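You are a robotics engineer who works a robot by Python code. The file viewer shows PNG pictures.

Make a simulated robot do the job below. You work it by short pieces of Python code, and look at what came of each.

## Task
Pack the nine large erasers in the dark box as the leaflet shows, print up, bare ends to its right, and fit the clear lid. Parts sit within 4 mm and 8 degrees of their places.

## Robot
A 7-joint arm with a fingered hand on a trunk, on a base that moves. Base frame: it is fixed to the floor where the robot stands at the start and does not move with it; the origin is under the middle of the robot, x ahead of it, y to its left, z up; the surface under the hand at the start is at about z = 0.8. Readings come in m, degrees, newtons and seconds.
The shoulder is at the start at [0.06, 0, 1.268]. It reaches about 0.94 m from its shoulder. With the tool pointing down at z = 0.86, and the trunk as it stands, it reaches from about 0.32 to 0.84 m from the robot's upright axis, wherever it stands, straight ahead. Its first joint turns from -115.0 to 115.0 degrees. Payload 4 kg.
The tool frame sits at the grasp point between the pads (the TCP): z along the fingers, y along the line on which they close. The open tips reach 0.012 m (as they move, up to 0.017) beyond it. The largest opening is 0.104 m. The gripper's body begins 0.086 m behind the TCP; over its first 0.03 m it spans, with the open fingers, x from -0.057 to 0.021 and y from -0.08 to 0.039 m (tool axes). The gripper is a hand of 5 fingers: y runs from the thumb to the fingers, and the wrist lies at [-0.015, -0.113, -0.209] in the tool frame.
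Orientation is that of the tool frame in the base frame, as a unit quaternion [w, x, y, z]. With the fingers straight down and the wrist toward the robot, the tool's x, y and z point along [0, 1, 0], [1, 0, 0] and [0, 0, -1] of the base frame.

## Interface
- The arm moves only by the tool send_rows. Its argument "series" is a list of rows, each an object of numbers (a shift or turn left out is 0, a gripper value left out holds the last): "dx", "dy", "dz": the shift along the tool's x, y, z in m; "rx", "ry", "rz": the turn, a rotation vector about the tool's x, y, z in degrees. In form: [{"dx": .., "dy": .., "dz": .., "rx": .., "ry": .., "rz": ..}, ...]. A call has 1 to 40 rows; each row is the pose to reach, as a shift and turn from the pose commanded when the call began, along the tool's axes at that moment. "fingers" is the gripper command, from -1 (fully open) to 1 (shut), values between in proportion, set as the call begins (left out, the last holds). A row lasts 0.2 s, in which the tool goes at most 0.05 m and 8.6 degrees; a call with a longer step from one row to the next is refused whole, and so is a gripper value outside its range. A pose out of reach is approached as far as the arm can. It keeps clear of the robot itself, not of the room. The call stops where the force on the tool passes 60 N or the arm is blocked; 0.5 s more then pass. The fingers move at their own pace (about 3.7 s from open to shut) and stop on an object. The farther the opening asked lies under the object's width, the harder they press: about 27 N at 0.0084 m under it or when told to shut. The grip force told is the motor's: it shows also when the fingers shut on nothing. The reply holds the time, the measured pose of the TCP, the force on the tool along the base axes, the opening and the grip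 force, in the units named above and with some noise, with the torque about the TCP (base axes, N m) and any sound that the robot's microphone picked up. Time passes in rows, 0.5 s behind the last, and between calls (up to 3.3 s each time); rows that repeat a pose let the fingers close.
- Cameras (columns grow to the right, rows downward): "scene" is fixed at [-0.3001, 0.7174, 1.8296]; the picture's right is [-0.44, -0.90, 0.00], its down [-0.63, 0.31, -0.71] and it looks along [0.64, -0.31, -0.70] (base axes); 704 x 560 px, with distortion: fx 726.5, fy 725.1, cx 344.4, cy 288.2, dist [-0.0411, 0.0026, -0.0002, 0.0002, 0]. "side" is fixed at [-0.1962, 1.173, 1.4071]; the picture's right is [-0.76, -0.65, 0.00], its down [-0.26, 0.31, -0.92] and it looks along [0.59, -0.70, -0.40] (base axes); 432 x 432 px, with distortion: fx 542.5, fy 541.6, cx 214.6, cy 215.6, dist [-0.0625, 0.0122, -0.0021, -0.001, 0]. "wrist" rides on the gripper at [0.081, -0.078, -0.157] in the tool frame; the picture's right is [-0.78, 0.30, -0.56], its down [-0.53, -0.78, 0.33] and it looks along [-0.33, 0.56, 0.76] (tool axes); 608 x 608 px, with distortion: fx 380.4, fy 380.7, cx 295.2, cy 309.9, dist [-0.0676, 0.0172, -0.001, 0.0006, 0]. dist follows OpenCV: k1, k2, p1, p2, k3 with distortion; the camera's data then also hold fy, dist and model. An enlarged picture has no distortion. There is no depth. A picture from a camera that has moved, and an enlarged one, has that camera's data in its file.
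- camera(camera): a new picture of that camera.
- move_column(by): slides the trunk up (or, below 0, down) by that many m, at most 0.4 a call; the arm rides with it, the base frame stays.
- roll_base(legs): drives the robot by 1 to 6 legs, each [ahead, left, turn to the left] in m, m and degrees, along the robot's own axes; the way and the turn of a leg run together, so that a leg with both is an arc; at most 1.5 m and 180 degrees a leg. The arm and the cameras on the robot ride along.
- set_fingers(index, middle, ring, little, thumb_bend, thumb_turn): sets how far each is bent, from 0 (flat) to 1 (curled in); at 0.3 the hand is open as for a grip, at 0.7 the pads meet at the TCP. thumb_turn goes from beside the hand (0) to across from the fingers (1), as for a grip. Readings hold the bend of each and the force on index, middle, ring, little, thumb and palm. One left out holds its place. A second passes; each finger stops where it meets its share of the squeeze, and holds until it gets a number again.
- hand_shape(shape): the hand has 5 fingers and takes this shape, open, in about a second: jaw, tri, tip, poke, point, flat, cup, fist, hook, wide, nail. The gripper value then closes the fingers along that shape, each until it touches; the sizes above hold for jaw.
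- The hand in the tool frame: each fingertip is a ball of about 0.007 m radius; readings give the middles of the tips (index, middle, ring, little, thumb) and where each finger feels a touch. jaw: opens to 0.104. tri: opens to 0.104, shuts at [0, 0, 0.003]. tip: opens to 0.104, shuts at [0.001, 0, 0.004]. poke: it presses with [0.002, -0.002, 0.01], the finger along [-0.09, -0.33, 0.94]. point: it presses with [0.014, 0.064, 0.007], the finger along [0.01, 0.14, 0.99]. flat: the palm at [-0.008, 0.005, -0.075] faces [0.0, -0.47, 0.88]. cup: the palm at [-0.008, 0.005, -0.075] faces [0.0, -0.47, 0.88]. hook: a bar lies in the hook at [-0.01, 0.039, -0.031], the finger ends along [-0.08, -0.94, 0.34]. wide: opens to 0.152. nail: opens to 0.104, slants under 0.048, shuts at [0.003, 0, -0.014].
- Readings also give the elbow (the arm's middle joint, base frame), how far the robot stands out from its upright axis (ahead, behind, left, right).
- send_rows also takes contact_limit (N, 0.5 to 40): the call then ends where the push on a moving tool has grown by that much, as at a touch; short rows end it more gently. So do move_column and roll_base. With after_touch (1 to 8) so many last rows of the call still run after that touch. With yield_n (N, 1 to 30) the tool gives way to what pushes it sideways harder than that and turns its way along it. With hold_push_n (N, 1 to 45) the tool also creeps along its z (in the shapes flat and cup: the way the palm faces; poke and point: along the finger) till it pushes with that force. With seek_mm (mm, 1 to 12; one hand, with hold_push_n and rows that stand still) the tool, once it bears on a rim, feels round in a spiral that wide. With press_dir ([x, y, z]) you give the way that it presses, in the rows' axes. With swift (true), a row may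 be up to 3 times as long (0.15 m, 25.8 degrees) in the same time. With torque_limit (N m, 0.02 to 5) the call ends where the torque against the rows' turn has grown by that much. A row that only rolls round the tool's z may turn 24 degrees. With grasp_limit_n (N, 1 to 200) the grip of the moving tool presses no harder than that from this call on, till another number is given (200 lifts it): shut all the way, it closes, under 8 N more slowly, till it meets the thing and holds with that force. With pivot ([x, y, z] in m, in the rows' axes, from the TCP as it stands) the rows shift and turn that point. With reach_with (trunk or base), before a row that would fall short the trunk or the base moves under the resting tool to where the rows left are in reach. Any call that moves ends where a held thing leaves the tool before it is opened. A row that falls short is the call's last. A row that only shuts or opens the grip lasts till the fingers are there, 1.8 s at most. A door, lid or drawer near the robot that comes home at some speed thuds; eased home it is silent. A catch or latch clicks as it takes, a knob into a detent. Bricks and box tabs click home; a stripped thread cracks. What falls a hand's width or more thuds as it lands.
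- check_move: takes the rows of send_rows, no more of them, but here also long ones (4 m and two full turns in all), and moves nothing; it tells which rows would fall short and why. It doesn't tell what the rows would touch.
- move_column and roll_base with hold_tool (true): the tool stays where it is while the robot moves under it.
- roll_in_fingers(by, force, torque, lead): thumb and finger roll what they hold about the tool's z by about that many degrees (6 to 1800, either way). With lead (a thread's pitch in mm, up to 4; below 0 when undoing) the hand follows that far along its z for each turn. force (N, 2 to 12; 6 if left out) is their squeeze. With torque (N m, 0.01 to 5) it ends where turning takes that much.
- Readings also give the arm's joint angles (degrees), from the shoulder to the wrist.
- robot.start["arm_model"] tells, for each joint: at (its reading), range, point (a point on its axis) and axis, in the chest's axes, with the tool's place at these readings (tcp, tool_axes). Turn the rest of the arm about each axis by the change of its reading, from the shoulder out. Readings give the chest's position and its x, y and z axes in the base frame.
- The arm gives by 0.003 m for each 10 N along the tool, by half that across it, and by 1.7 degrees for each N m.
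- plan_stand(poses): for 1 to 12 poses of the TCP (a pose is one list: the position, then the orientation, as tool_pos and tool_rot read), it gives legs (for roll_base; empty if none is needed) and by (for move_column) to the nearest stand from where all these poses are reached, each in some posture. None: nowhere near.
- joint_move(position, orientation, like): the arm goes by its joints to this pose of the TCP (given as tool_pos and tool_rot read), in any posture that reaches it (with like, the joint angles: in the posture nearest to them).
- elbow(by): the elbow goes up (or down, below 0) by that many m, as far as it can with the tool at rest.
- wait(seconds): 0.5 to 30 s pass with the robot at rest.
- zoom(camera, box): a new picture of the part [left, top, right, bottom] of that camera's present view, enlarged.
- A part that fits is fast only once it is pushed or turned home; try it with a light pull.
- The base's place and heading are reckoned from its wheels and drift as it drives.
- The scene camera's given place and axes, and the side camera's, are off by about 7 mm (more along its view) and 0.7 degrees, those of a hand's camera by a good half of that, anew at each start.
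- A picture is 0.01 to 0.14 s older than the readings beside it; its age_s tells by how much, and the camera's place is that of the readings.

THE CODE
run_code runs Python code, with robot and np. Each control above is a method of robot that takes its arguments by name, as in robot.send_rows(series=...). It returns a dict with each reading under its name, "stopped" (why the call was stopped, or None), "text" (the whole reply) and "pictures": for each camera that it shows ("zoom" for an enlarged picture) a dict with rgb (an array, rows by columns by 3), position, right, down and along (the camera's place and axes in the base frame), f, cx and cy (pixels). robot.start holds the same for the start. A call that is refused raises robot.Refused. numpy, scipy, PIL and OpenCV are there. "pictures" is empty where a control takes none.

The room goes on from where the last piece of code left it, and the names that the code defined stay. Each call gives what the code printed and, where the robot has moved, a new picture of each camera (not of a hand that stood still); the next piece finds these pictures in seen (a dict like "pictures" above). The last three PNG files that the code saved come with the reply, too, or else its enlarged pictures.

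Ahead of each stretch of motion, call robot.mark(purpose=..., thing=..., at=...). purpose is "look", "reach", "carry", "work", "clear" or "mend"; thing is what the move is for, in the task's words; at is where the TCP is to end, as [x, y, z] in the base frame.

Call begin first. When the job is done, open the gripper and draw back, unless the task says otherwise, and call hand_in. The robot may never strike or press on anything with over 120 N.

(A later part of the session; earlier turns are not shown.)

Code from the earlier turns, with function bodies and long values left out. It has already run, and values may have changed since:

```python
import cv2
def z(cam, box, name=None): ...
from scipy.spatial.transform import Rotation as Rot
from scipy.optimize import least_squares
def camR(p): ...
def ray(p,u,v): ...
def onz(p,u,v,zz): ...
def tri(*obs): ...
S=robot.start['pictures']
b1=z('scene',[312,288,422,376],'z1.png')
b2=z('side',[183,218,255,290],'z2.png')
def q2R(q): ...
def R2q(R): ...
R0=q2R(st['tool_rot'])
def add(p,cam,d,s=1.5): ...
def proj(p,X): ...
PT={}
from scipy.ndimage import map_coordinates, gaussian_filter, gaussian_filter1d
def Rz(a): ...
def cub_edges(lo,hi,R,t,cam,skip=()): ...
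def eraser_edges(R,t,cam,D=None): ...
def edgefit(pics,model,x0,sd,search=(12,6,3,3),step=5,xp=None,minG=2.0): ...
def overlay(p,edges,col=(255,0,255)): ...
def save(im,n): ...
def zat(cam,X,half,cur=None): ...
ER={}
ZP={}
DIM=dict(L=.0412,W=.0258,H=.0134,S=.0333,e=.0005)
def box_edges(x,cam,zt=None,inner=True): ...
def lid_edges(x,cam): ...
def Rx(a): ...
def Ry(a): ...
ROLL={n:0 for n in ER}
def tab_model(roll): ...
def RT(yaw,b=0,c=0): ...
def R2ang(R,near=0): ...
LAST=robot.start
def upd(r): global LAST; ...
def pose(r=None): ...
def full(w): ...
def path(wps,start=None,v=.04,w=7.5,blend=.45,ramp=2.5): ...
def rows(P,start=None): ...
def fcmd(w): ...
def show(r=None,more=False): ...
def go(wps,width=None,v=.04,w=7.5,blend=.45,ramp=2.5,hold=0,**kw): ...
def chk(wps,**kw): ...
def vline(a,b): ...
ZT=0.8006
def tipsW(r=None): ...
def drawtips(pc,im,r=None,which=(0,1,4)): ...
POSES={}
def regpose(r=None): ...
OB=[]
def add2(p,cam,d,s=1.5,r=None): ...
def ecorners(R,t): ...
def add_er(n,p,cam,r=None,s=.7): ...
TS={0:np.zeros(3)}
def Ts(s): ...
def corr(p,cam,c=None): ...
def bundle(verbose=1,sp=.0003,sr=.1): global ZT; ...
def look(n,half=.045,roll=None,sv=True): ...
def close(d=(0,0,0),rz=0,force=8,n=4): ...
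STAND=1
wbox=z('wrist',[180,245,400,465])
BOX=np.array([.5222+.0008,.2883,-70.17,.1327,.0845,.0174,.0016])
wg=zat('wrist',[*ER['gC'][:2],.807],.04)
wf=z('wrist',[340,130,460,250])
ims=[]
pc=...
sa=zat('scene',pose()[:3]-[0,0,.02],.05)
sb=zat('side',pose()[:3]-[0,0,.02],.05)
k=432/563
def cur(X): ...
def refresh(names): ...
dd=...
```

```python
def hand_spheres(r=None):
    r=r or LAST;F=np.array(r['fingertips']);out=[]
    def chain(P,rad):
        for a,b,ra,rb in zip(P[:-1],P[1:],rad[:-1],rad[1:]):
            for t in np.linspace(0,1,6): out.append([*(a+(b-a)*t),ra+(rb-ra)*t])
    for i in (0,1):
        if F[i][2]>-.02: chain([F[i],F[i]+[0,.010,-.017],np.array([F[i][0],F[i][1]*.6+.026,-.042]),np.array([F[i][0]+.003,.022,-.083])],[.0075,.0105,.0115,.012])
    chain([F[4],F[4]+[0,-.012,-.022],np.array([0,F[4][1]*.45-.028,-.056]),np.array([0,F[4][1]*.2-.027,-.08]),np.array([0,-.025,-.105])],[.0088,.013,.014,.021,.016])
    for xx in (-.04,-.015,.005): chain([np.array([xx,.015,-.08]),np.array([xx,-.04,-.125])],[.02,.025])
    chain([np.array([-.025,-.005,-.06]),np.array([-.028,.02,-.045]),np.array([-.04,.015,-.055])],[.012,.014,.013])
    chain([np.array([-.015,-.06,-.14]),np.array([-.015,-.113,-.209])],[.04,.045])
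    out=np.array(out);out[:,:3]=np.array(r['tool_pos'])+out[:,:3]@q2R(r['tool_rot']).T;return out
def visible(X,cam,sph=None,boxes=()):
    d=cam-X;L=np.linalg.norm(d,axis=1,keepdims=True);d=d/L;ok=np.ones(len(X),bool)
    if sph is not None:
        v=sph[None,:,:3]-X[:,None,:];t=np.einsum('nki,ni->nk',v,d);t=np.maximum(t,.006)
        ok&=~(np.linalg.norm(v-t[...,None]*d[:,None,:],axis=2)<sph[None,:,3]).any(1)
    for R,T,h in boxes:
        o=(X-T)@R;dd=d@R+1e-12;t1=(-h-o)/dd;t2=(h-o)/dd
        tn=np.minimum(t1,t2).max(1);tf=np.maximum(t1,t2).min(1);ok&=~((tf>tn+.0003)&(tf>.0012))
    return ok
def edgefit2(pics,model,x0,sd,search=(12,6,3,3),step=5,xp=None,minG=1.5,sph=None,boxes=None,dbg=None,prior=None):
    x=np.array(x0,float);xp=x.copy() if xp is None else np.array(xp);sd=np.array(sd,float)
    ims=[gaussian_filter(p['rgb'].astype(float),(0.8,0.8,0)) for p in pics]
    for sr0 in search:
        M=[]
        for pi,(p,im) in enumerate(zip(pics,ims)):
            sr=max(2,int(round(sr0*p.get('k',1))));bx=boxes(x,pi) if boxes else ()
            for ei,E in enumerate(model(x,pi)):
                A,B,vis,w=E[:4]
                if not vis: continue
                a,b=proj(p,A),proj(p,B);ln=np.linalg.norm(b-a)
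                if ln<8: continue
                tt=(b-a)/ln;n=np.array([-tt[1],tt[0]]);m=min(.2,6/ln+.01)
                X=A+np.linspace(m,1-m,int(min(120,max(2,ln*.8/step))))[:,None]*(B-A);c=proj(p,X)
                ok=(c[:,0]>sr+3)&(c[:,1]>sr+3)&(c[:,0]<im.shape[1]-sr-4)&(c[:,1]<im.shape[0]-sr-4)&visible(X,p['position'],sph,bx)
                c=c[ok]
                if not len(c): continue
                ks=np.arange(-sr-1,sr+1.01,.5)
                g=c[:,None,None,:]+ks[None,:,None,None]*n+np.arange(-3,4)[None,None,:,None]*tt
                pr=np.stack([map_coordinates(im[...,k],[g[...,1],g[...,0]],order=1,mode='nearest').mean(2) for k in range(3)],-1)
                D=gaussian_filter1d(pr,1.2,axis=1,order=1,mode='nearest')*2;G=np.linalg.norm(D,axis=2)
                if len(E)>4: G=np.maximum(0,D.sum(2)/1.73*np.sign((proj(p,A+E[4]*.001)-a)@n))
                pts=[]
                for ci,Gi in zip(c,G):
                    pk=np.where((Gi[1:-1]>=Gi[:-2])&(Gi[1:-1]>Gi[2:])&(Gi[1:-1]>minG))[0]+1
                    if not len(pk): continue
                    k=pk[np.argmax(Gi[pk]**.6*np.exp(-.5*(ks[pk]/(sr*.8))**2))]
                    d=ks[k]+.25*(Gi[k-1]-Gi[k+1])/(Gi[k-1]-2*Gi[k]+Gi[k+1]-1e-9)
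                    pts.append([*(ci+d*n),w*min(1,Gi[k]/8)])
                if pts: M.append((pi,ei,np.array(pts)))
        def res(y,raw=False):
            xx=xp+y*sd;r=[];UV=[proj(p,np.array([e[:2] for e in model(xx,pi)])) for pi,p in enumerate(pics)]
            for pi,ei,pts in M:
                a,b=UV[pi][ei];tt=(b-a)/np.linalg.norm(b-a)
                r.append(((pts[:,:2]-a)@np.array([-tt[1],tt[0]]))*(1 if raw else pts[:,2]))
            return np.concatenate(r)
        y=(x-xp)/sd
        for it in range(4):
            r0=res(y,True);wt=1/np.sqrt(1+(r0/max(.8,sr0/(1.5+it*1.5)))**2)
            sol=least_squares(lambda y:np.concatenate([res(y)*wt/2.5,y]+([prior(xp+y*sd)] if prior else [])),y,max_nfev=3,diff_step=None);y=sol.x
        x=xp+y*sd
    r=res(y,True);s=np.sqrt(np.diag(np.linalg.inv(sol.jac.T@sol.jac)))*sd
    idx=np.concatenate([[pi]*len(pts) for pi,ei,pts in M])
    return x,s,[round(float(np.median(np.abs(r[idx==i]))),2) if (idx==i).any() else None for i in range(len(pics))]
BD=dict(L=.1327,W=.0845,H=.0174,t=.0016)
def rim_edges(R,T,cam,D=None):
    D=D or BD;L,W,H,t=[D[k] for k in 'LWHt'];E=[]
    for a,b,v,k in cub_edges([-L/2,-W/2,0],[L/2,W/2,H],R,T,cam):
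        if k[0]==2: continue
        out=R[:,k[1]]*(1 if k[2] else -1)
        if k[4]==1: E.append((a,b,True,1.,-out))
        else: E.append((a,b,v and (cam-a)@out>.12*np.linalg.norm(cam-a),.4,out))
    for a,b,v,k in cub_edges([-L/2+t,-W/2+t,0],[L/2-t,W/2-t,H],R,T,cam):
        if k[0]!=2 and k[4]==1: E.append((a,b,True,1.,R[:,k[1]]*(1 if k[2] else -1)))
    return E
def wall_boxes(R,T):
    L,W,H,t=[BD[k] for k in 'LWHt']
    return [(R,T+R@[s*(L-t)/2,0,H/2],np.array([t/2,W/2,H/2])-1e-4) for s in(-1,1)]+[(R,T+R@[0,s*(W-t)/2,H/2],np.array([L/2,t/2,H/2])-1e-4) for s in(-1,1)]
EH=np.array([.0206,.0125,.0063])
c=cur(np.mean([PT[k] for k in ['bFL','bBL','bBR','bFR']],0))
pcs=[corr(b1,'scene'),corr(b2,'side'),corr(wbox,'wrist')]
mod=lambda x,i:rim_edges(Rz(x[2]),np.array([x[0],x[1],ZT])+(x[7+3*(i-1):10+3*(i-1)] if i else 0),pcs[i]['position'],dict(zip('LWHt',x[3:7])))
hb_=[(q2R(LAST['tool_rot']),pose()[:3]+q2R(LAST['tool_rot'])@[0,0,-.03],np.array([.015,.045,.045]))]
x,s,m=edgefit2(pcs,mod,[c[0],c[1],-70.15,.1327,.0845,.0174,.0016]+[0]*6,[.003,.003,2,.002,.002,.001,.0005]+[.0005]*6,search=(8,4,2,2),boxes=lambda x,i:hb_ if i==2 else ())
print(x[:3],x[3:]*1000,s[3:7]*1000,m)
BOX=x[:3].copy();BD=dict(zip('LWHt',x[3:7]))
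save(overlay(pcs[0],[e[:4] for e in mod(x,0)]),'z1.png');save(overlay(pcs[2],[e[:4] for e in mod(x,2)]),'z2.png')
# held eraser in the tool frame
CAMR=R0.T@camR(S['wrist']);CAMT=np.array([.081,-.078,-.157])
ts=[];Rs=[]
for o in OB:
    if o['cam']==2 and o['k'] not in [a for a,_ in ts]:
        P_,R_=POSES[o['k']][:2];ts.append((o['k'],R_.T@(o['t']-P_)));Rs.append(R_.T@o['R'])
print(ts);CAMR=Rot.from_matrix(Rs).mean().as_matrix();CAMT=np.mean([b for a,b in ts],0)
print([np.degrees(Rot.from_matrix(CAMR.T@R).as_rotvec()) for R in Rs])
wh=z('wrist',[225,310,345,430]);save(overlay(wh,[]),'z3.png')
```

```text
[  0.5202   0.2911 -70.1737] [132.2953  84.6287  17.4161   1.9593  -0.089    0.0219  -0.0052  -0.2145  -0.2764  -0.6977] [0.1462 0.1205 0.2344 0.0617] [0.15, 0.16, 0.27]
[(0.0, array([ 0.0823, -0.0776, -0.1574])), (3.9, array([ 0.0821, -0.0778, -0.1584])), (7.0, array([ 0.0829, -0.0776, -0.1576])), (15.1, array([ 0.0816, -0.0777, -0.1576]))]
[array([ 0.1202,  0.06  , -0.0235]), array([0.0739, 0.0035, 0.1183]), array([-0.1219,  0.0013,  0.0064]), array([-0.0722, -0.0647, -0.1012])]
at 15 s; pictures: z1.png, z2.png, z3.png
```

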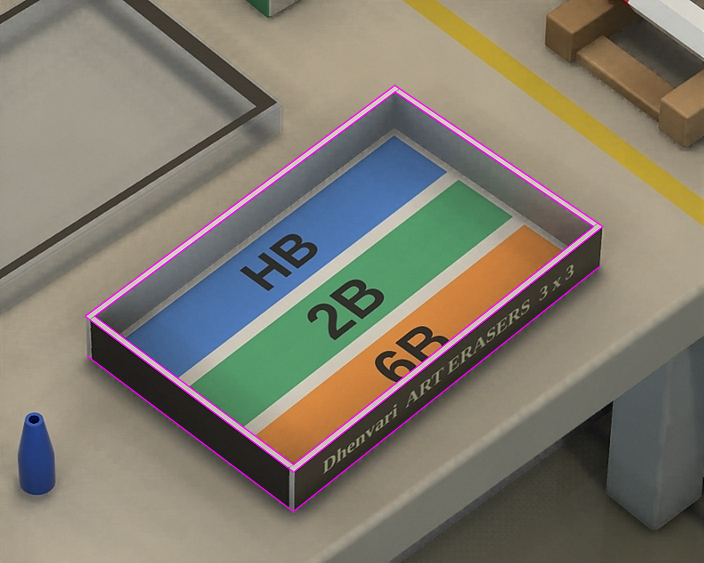

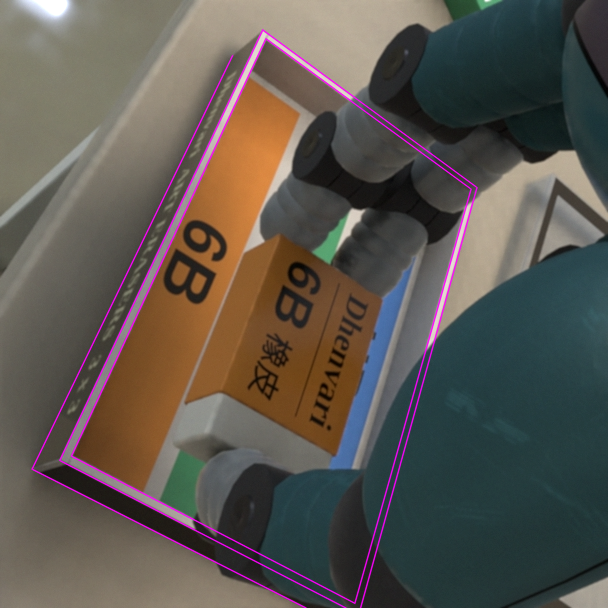

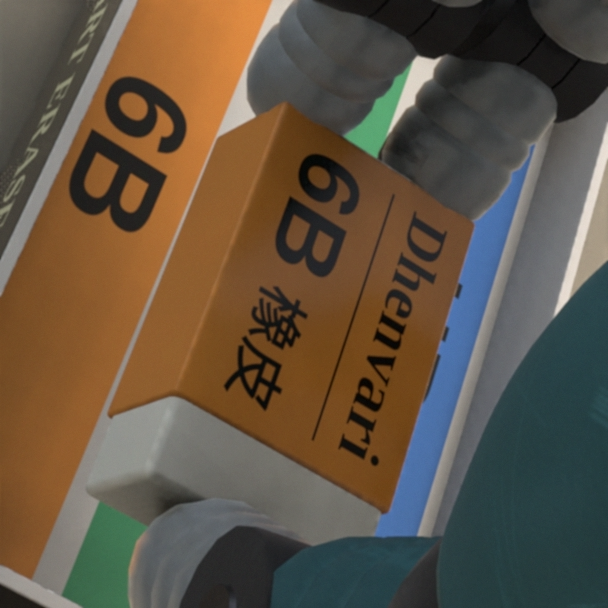

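```python
BD=dict(L=.1322,W=.0845,H=.0174,t=.00185)
DIM=dict(L=.0411,W=.0257,H=.0133,S=.0332,e=.0005)
def toolcam():
    w=robot.camera(camera='wrist')['pictures']['wrist'];R=camR(w);U,_,Vt=np.linalg.svd(R);R=U@Vt@CAMR.T
    return w['position']-R@CAMT,R
def slot(col,row): return np.array([col*.0427,row*.0269])
INH=None
def inhand0(bare):  # bare: tool axis toward the bare end
    X=np.array(bare,float);Z=np.array([0,0,-1.]);return np.array([X,np.cross(Z,X),Z]).T,np.array([0,-.001,.0072])
def hover(col,row,search=(14,8,4,2,2),use=('wrist','scene','side'),placed=()):
    global INH,HV
    P,R=toolcam();Re,te=R@INH[0],P+R@INH[1];Rb=Rz(BOX[2]);Tb=np.array([*BOX[:2],ZT])
    raw={'wrist':z('wrist',[165,250,405,490]),'scene':zat('scene',(Tb+te)/2,.085),'side':zat('side',(Tb+te)/2,.08)}
    pcs=[corr(raw[c],c) for c in use]
    for p,c in zip(pcs,use): p['k']=1 if c=='wrist' else .6
    Rrel=Rb.T@Re;trel=Rb.T@(te-Tb)
    def frames(x,i):
        o=x[6+4*i:10+4*i];R_=Rz(BOX[2]+o[3]);T_=Tb+o[:3]
        return R_,T_,R_@Rot.from_rotvec(x[3:6],degrees=True).as_matrix()@Rrel,T_+R_@x[:3]
    def mod(x,i):
        R_,T_,Re_,te_=frames(x,i);return rim_edges(R_,T_,pcs[i]['position'])+eraser_edges(Re_,te_,pcs[i]['position'])
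    def bxs(x,i):
        R_,T_,Re_,te_=frames(x,i);return wall_boxes(R_,T_)+[(Re_,te_,EH)]
    def pri(x):
        R_,T_,Re_,te_=frames(x,0);return (R.T@(te_-P)-INH[1])/[.0015,.0015,.0006]
    x,s,m=edgefit2(pcs,mod,[*trel,0,0,0]+[0]*(4*len(pcs)),[.003]*3+[2]*3+[.0015,.0015,.0005,.2]*len(pcs),search=search,sph=hand_spheres(),boxes=bxs,prior=pri)
    R_,T_,Re_,te_=frames(x,0);INH=(R.T@Re_,R.T@(te_-P))
    rel=Rot.from_matrix(R_.T@Re_).as_rotvec(degrees=True)
    print('off slot mm',np.round((x[:2]-slot(col,row))*1000,2),'bottom over rim',round((x[2]-DIM['H']/2-BD['H'])*1000,2),'rot',np.round(rel,2),'sd',np.round(s[:3]*1000,2),np.round(s[3:6],2),'res',m)
    print('cam offs',np.round(x[6:].reshape(-1,4)*[1e3,1e3,1e3,1],2).tolist(),'in hand',np.round(INH[1]*1000,2),'tool',P,np.round(R2ang(R,20),2))
    HV=dict(P=P,R=R,Rb=R_,Tb=T_,Re=Re_,te=te_,col=col,row=row,raw=raw)
    ims=[overlay(p,[e[:4] for e in mod(x,i)]) for i,p in enumerate(pcs)]
    save(ims[0],'z1.png')
    if len(ims)>1: save(np.hstack([cv2.resize(im,(int(im.shape[1]*563/im.shape[0]),563),interpolation=cv2.INTER_CUBIC) for im in ims[1:]]),'z2.png')
    return x
def goal(hb,off=(0,0),level=True):
    # tool pose (from HV) that puts the eraser on its slot with its bottom hb above the table
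    Rb=HV['Rb'];te=HV['Tb']+Rb@[*(slot(HV['col'],HV['row'])+off),hb+DIM['H']/2]
    Re=Rb if level else Rz(-Rot.from_matrix(Rb.T@HV['Re']).as_rotvec(degrees=True)[2])@HV['Re']
    R=Re@INH[0].T;return np.array([*(te-R@INH[1]),*R2ang(R,20)])
def gofrom(start,wps,width=None,v=.04,w=7.5,blend=.45,ramp=2.5,hold=0,**kw):
    P=path(wps,start=start,v=v,w=w,blend=blend,ramp=ramp);P=list(P)+[P[-1]]*hold
    assert len(P)<=40,len(P)
    if width is not None: kw['fingers']=fcmd(width)
    r=upd(robot.send_rows(series=rows(P,start),**kw));show();print('   rows',len(P),'err',np.round((cpose()-P[-1])*[1e3,1e3,1e3,1,1,1],2));return r
def cpose():
    P,R=toolcam();return np.array([*P,*R2ang(R,20)])
def go(wps,**kw): return gofrom(cpose(),wps,**kw)
INH=inhand0([0,-1,0])
x=hover(1,-1)
print(goal(.021))
```

```text
off slot mm [ 5.72 -1.51] bottom over rim 52.55 rot [-1.37 -0.57  0.57] sd [0.14 0.14 0.21] [0.54 0.55 0.37] res [0.41, 0.21, 0.23]
cam offs [[-0.25, -0.21, -0.73, 0.05], [-0.25, 0.07, 0.22, -0.02], [0.06, -0.02, 0.04, -0.01]] in hand [-0.5  -1.64  7.02] tool [0.5087 0.2371 0.884 ] [109.98  -0.09   0.1 ]
[  0.508    0.2428   0.8351 109.4094   1.2875  -0.4723]
at 15 s; pictures: z1.png, z2.png
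```

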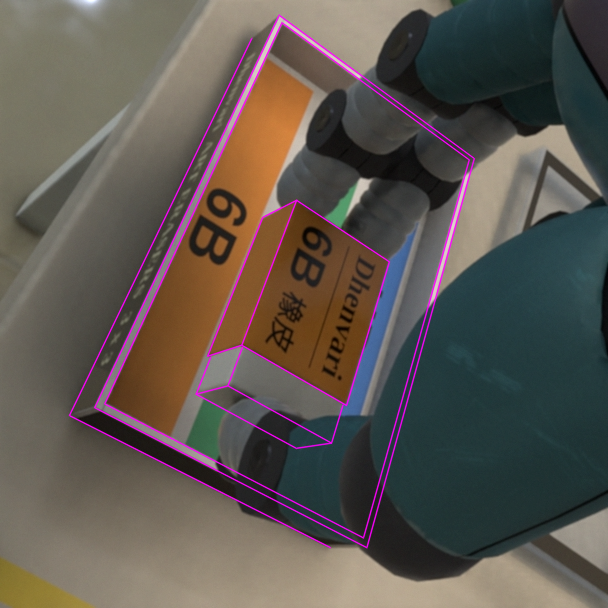

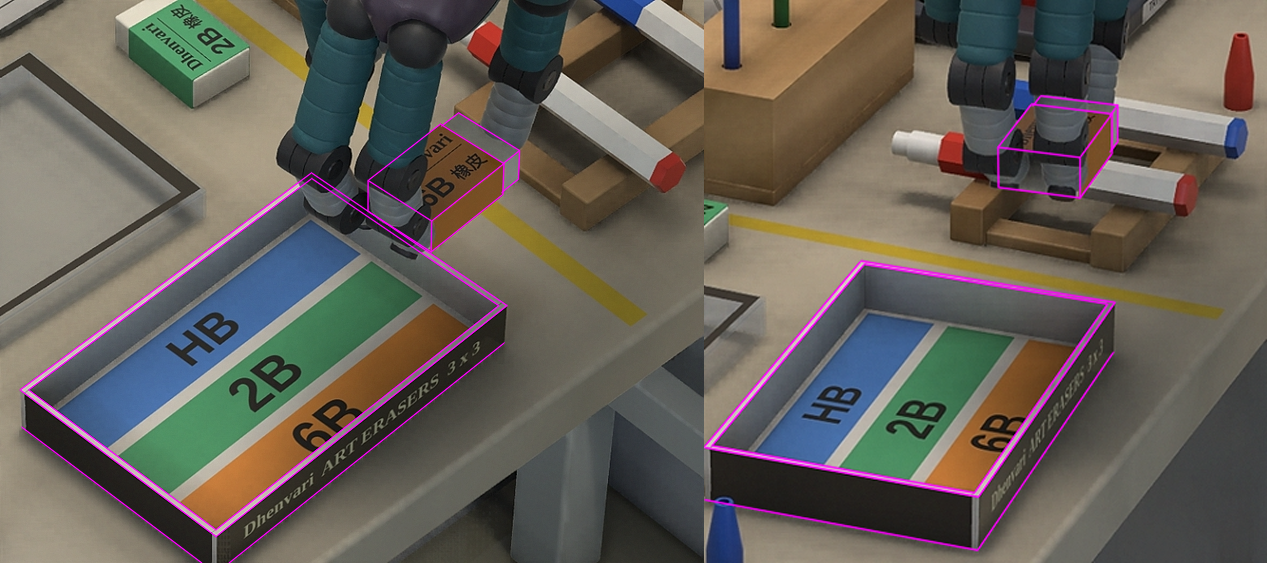

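```python
g=goal(.0205);g[4:]*=.6
r=go([g],v=.015,hold=2)
x=hover(1,-1,search=(8,4,2,2))
```

```text
t 17.7 stop None pose [  0.5082   0.2406   0.8356 109.5813   0.7753  -0.4479] F [0.4, 1.5, -0.8] w 0.0356 gf 7.8 [4.0, 4.2, 0.0, 0.1, 8.3, 0.0] J [-0.9, 71.1, -4.7, 93.7, -121.5, -48.0, 16.3]
   ['mean force: [-0.02, -0.15, -0.12]', 'touch: [[0.0088, 0.019, 0.0047], [-0.0083, 0.0201, 0.0037], -, -, [-0.0007, -0.022, 0.0028]]', "joints allow a turn about the tool's z of: [360.0, -230.0]"]
   rows 8 err [ 0.61 -1.96  1.01  0.12 -0.14 -0.14]
off slot mm [1.07 0.85] bottom over rim 3.05 rot [-0.48  0.04  2.51] sd [0.17 0.15 0.26] [0.6  0.58 0.39] res [0.47, 0.24, 0.25]
cam offs [[-0.3, -1.44, 0.27, -0.04], [-0.17, 0.05, 0.13, -0.05], [0.03, -0.02, 0.04, -0.03]] in hand [-0.98 -1.76  7.08] tool [0.5087 0.2409 0.8356] [109.53   0.63  -0.42]
at 18 s; pictures: scene, wrist, side, z1.png, z2.png
```

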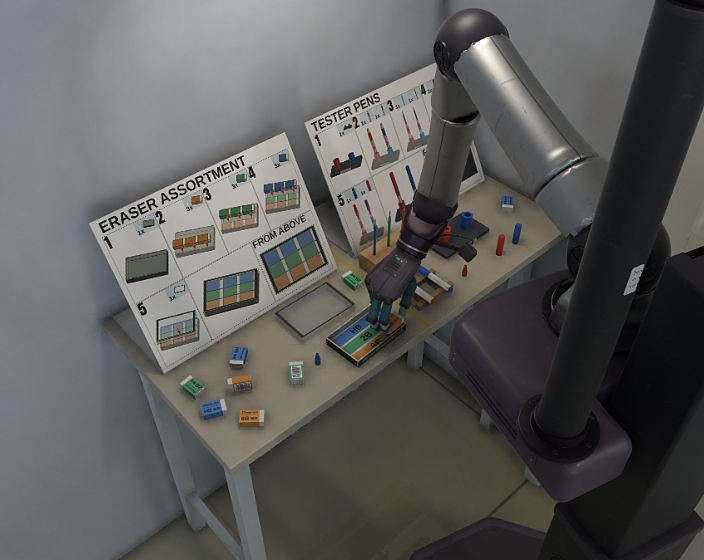

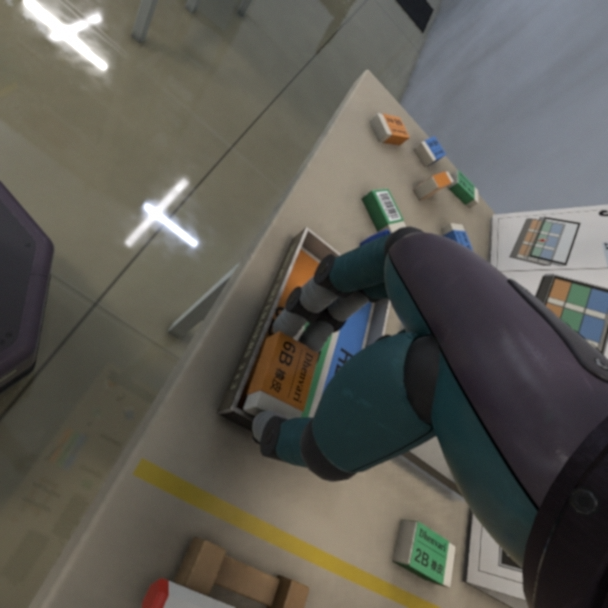

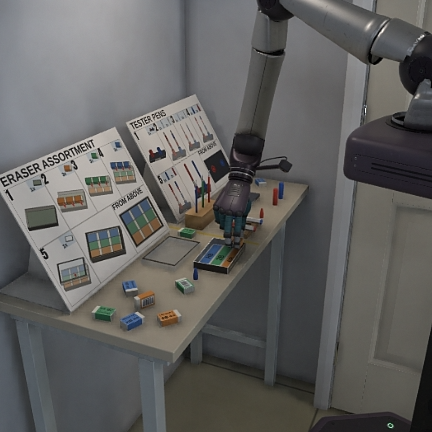

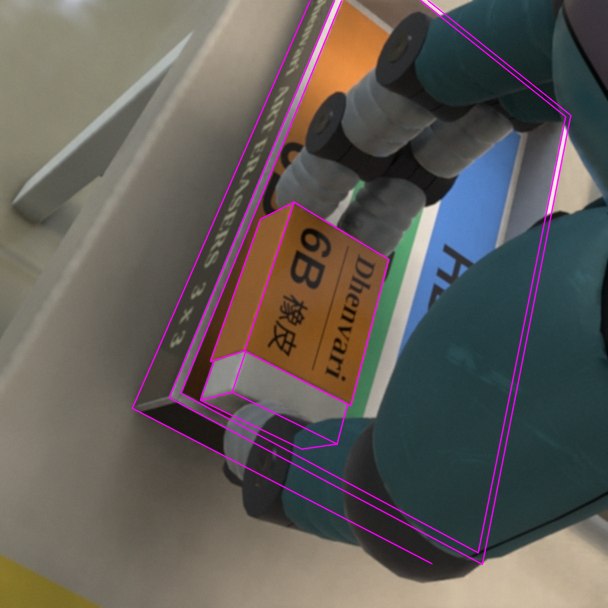

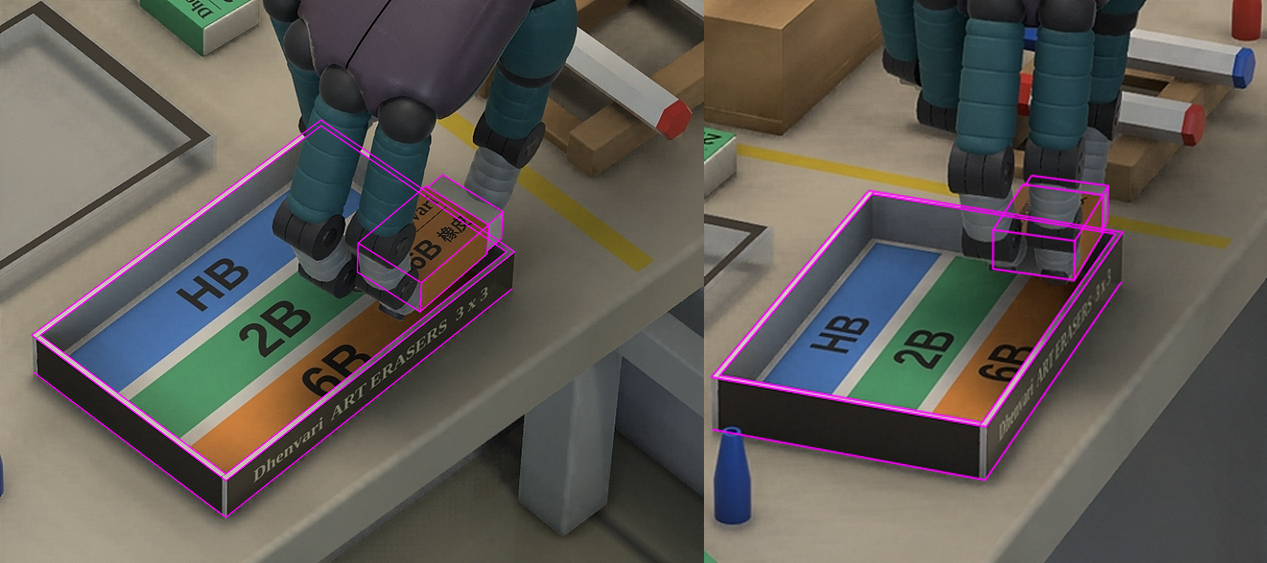

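```python
g1=goal(.0195,off=(-.0003,.0002),level=False);g2=goal(.012,off=(-.0003,.0002),level=False)
s=cpose();P=[g1,g1*.85+g2*.15,g1*.6+g2*.4,g1*.35+g2*.65,g1*.15+g2*.85,g2]
r=upd(robot.send_rows(series=rows(P,s),contact_limit=2.5));show();print(np.array(r['fingertips'])[[0,1,4]]*1000)
x=hover(1,-1,search=(8,4,2,2))
```

```text
t 19.7 stop None pose [  0.507    0.242    0.8271 106.9071   0.6173  -0.2558] F [0.2, -0.1, 0.4] w 0.0359 gf 7.9 [4.0, 3.8, 0.0, 0.1, 8.9, 0.0] J [-0.2, 72.0, -4.0, 94.1, -119.2, -46.3, 15.8]
   ['touch: [[0.0086, 0.0192, 0.0037], [-0.0089, 0.0201, 0.0027], -, -, [0.0003, -0.0229, 0.0044]]', "joints allow a turn about the tool's z of: [360.0, -240.0]"]
[[  8.7  24.4   4.1]
 [ -8.9  25.    3.4]
 [  0.  -27.8   2.2]]
off slot mm [0.02 0.38] bottom over rim -4.81 rot [ 0.79  0.26 -1.96] sd [0.18 0.17 0.27] [0.68 0.6  0.42] res [0.31, 0.28, 0.34]
cam offs [[-0.78, -1.29, -0.01, -0.2], [-0.72, -0.1, 0.13, -0.35], [-0.64, -0.08, 0.03, -0.24]] in hand [-0.78 -1.88  7.06] tool [0.5075 0.2422 0.8274] [107.     0.54  -0.19]
at 20 s; pictures: scene, wrist, side, z1.png, z2.png
```

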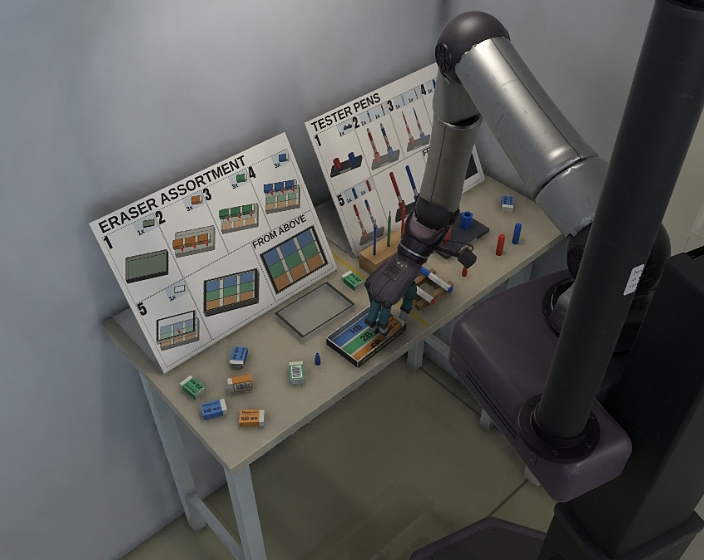

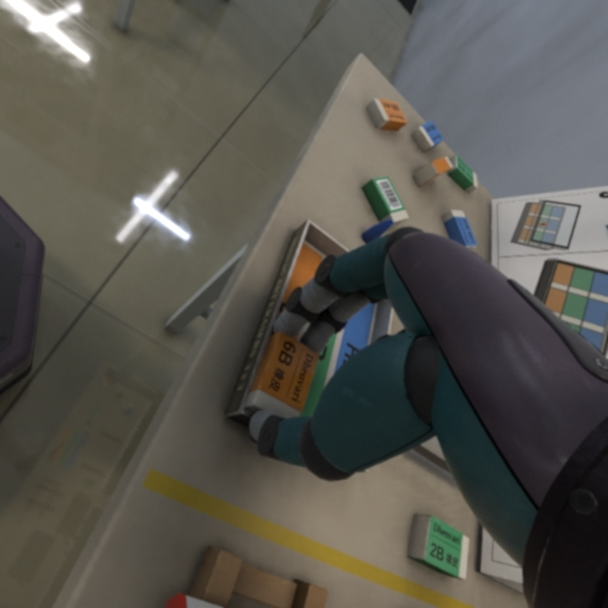

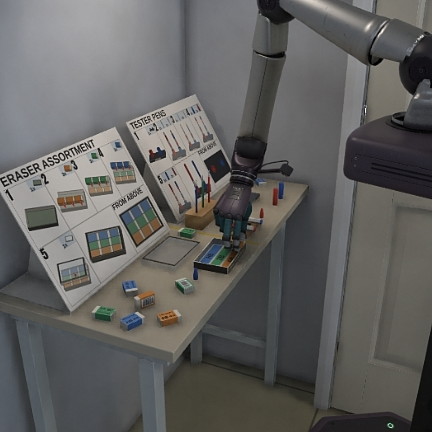

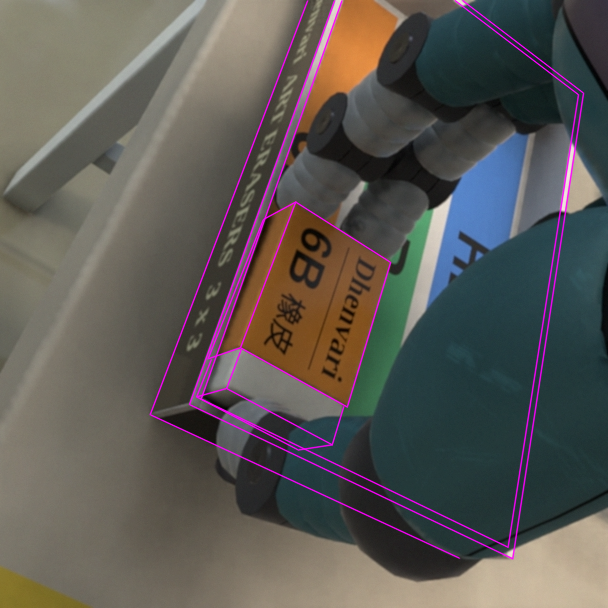

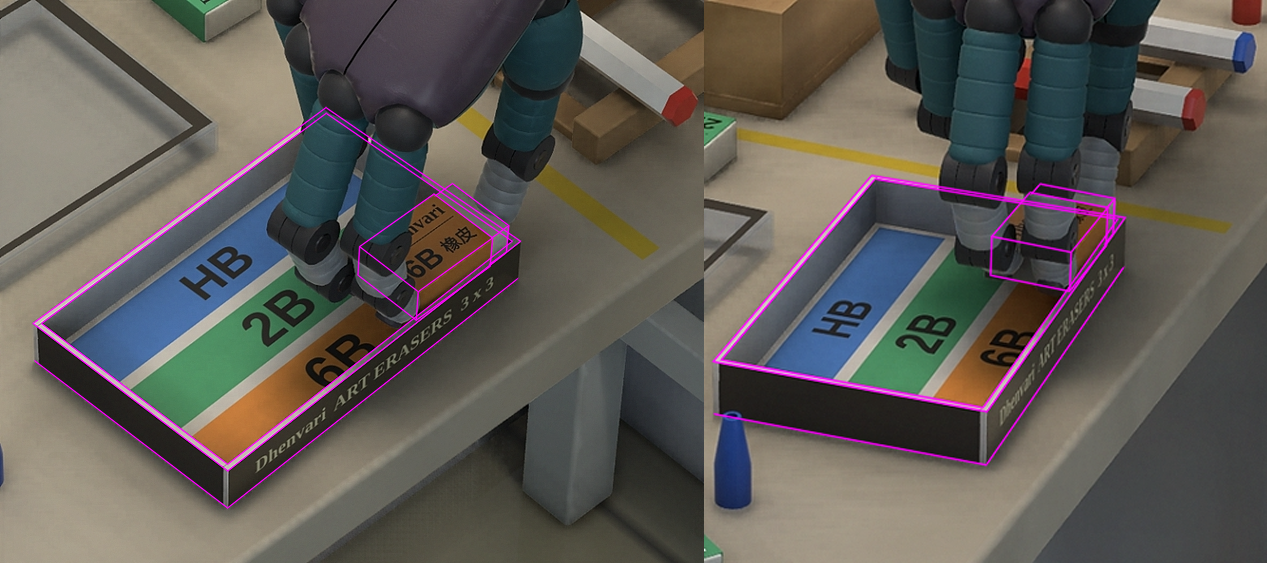

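```python
robot.mark(purpose='clear',thing='orange eraser',at=[0.507,0.242,0.87])
r=upd(robot.send_rows(series=[dict(rz=-1.2)]*2,fingers=fcmd(.05)));show();print(np.array(r['fingertips'])[[0,1,4]]*1000)
PL={}
ZF=.0018
def survey(new=(),use=('scene','side'),search=(8,4,2,2),fl=False):
    global BOX,ZF
    for k in new: PL[k]=np.array([*slot(*k),0,0])
    keys=list(PL);Tb=np.array([*BOX[:2],ZT]);n=len(use)
    raw={c:(z('wrist',[165,250,405,490]) if c=='wrist' else zat(c,Tb+[0,0,.01],.07)) for c in use};pcs=[corr(raw[c],c) for c in use]
    def fr(x,i):
        o=x[4*i:4*i+4];R_=Rz(BOX[2]+o[3]);T_=Tb+o[:3]
        return R_,T_,[(R_@Rz(e[2]),T_+R_@[e[0],e[1],ZF+DIM['H']/2+e[3]]) for e in x[4*n:].reshape(-1,4)]
    def mod(x,i):
        R_,T_,Es=fr(x,i);return rim_edges(R_,T_,pcs[i]['position'])+sum([eraser_edges(a,b,pcs[i]['position']) for a,b in Es],[])
    def bxs(x,i):
        R_,T_,Es=fr(x,i);return wall_boxes(R_,T_)+[(a,b,EH) for a,b in Es]
    sph=hand_spheres();x=np.r_[[0]*(4*n),np.concatenate([PL[k] for k in keys])]
    xb,s,m=edgefit2(pcs,lambda y,i:rim_edges(*fr(np.r_[y,x[4*n:]],i)[:2],pcs[i]['position']),x[:4*n],[.002,.002,.0003,1]*n,search=search,sph=sph,boxes=lambda y,i:bxs(np.r_[y,x[4*n:]],i));x[:4*n]=xb
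    print('box offs',np.round(xb.reshape(-1,4)*[1e3,1e3,1e3,1],2).tolist(),m)
    for j,k in enumerate(keys):
        def put(y): xx=x.copy();xx[4*n+4*j:4*n+4*j+4]=y;return xx
        y,s,m=edgefit2(pcs,lambda y,i:eraser_edges(*fr(put(y),i)[2][j],pcs[i]['position']),PL[k],[.002,.002,2,.001 if fl else .0003],xp=PL[k]*[1,1,1,0],search=(5,3,2) if k in new else (3,2),sph=sph,boxes=lambda y,i:bxs(put(y),i));x=put(y);PL[k]=y
        print(k,'off mm',np.round((y[:2]-slot(*k))*1000,2),'yaw',round(y[2],2),'dz',round(y[3]*1000,2),m)
    ims=[overlay(p,[e[:4] for e in mod(x,i) if min(e[0][2],e[1][2])>ZT+.011]) for i,p in enumerate(pcs)]
    save(np.hstack([cv2.resize(im,(int(im.shape[1]*563/im.shape[0]),563),interpolation=cv2.INTER_CUBIC) for im in ims[:2]]),'z2.png')
    i=use.index('scene');save(overlay(pcs[i],[]),'z3.png')
    BOX=BOX+x[4*i:4*i+4][[0,1,3]];print('BOX',BOX)
survey([(1,-1)],use=('wrist','scene','side'),fl=True)
```

```text
t 20.8 stop None pose [  0.5071   0.242    0.8275 107.9432   0.6373  -0.3633] F [-0.4, -0.3, -0.5] w 0.0498 gf 0.0 [0.0, 0.1, 0.0, 0.0, 0.1, 0.0] J [-0.6, 72.1, -4.3, 93.7, -119.9, -46.8, 16.0]
   ["joints allow a turn about the tool's z of: [360.0, -240.0]"]
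[[  8.7  32.1   3.7]
 [ -9.2  31.2   4.8]
 [  0.2 -32.9   3.4]]
box offs [[-0.73, -2.21, -0.01, -0.41], [-0.88, 0.02, 0.06, -0.51], [-0.93, 0.08, 0.02, -0.52]] [0.39, 0.23, 0.26]
(1, -1) off mm [0.35 0.17] yaw -0.41 dz 0.29 [0.57, 0.36, 0.22]
BOX [  0.5193   0.2911 -70.6827]
at 21 s; pictures: scene, wrist, side, z2.png, z3.png
```

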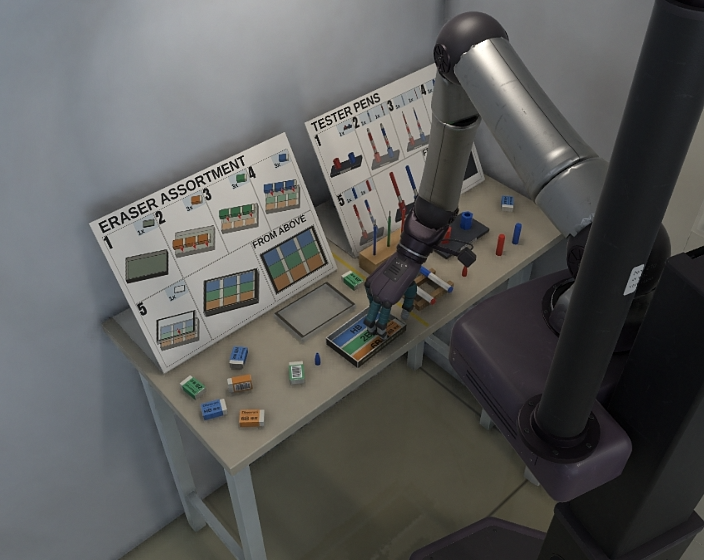

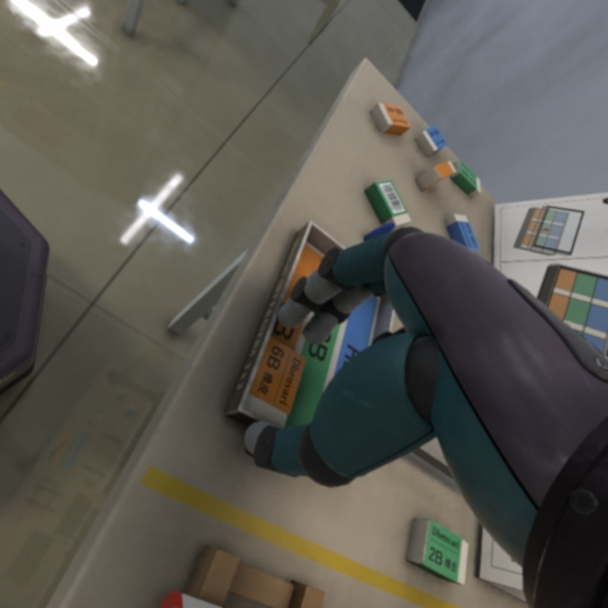

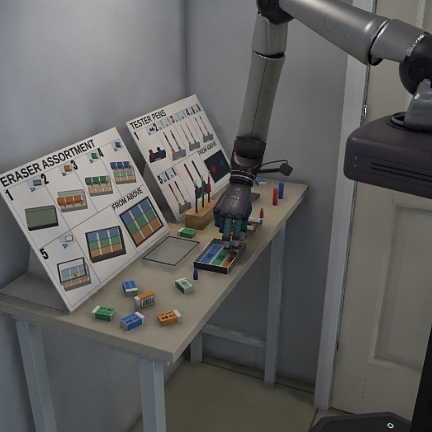

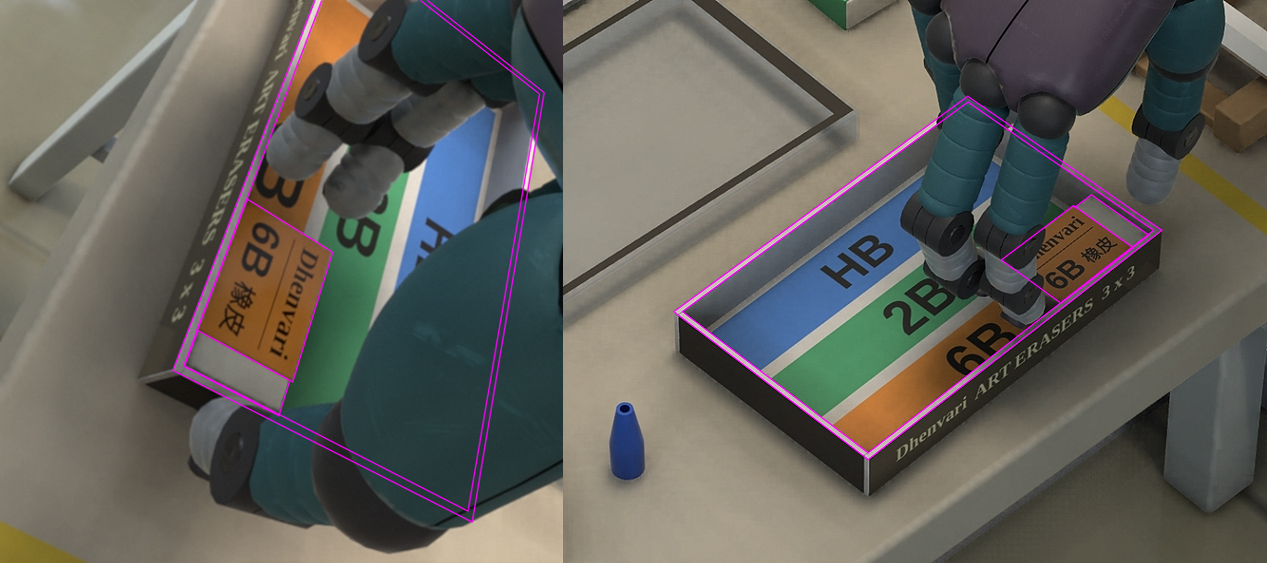

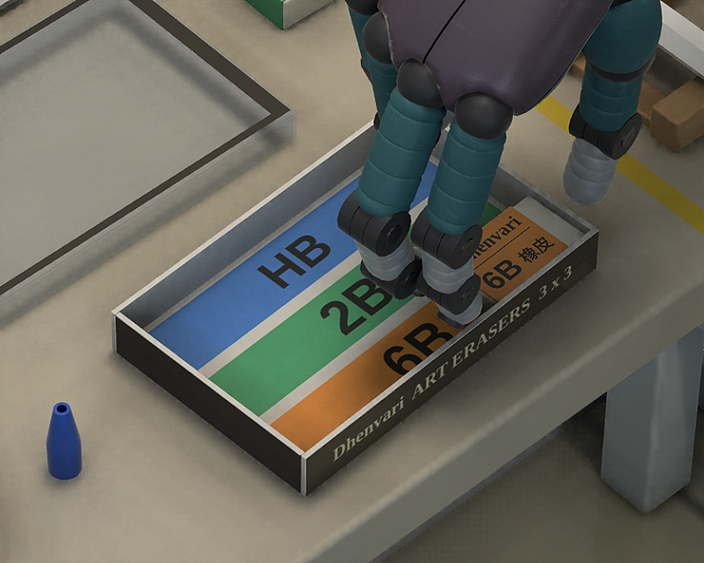

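```python
ZF=.002
def look(n,half=.045,roll=None,sv=True):
    roll=ROLL[n] if roll is None else roll
    X=[*ER[n][:2],ZT+.007];p=zat('wrist',X,half);pc=corr(p,'wrist');tm=tab_model(roll);sph=hand_spheres()
    x4,s,m4=edgefit2([pc],lambda x,i:tm(x,pc['position']),[*ER[n],0],[.003,.003,3,.003],search=(24,12,6,3),sph=sph)
    x,s,m=edgefit2([pc],lambda x,i:tm(x,pc['position']),x4[:3],[.003,.003,3],search=(12,6,3),sph=sph)
    P,R=toolcam();xm=(np.r_[x,0]+x4)/2
    print(n,'free',x4,m4,'on table',x,m,'prior',ER[n],'in tool',R.T@(np.array([xm[0],xm[1],ZT+DIM['H']/2+xm[3]])-P)*1000)
    if sv: save(drawtips(pc,overlay(pc,tm(x4,pc['position']))),'z1.png')
    return p,xm
p=cpose();e=ER['oA'];yaw=e[2]+180
robot.mark(purpose='reach',thing='orange eraser',at=[float(e[0]),float(e[1]),0.814])
r=go([[p[0],p[1],.865,p[3]],[e[0],e[1],.87,yaw],[e[0],e[1],.833,yaw]],width=.051,hold=1)
wp,xm=look('oA')
survey()
```

```text
t 23.8 stop None pose [ 0.4292  0.5524  0.8337 66.9306  0.0664 -0.2474] F [0.1, -0.5, -0.1] w 0.0504 gf 0.0 [0.1, 0.0, 0.0, 0.0, 0.1, 0.1] J [-40.3, 70.4, 7.1, 100.5, -20.1, -26.4, -5.2]
   ["joints allow a turn about the tool's z of: [50.0, -20.0]"]
   rows 13 err [-1.06 -0.64  0.29  0.21 -0.04 -0.28]
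oA free [   0.431     0.5521 -113.269     0.0003] [0.26] on table [   0.4311    0.5521 -113.2757] [0.34] prior [   0.4326    0.5526 -113.3297] in tool [ 0.4504 -0.2362 25.3766]
box offs [[0.02, -0.03, 0.07, 0.04], [-0.03, 0.03, 0.03, 0.01]] [0.16, 0.26]
(1, -1) off mm [ 0.3  -0.05] yaw -0.18 dz -0.02 [0.23, 0.28]
BOX [  0.5194   0.2911 -70.6379]
at 24 s; pictures: scene, wrist, side, z1.png, z2.png, z3.png
```

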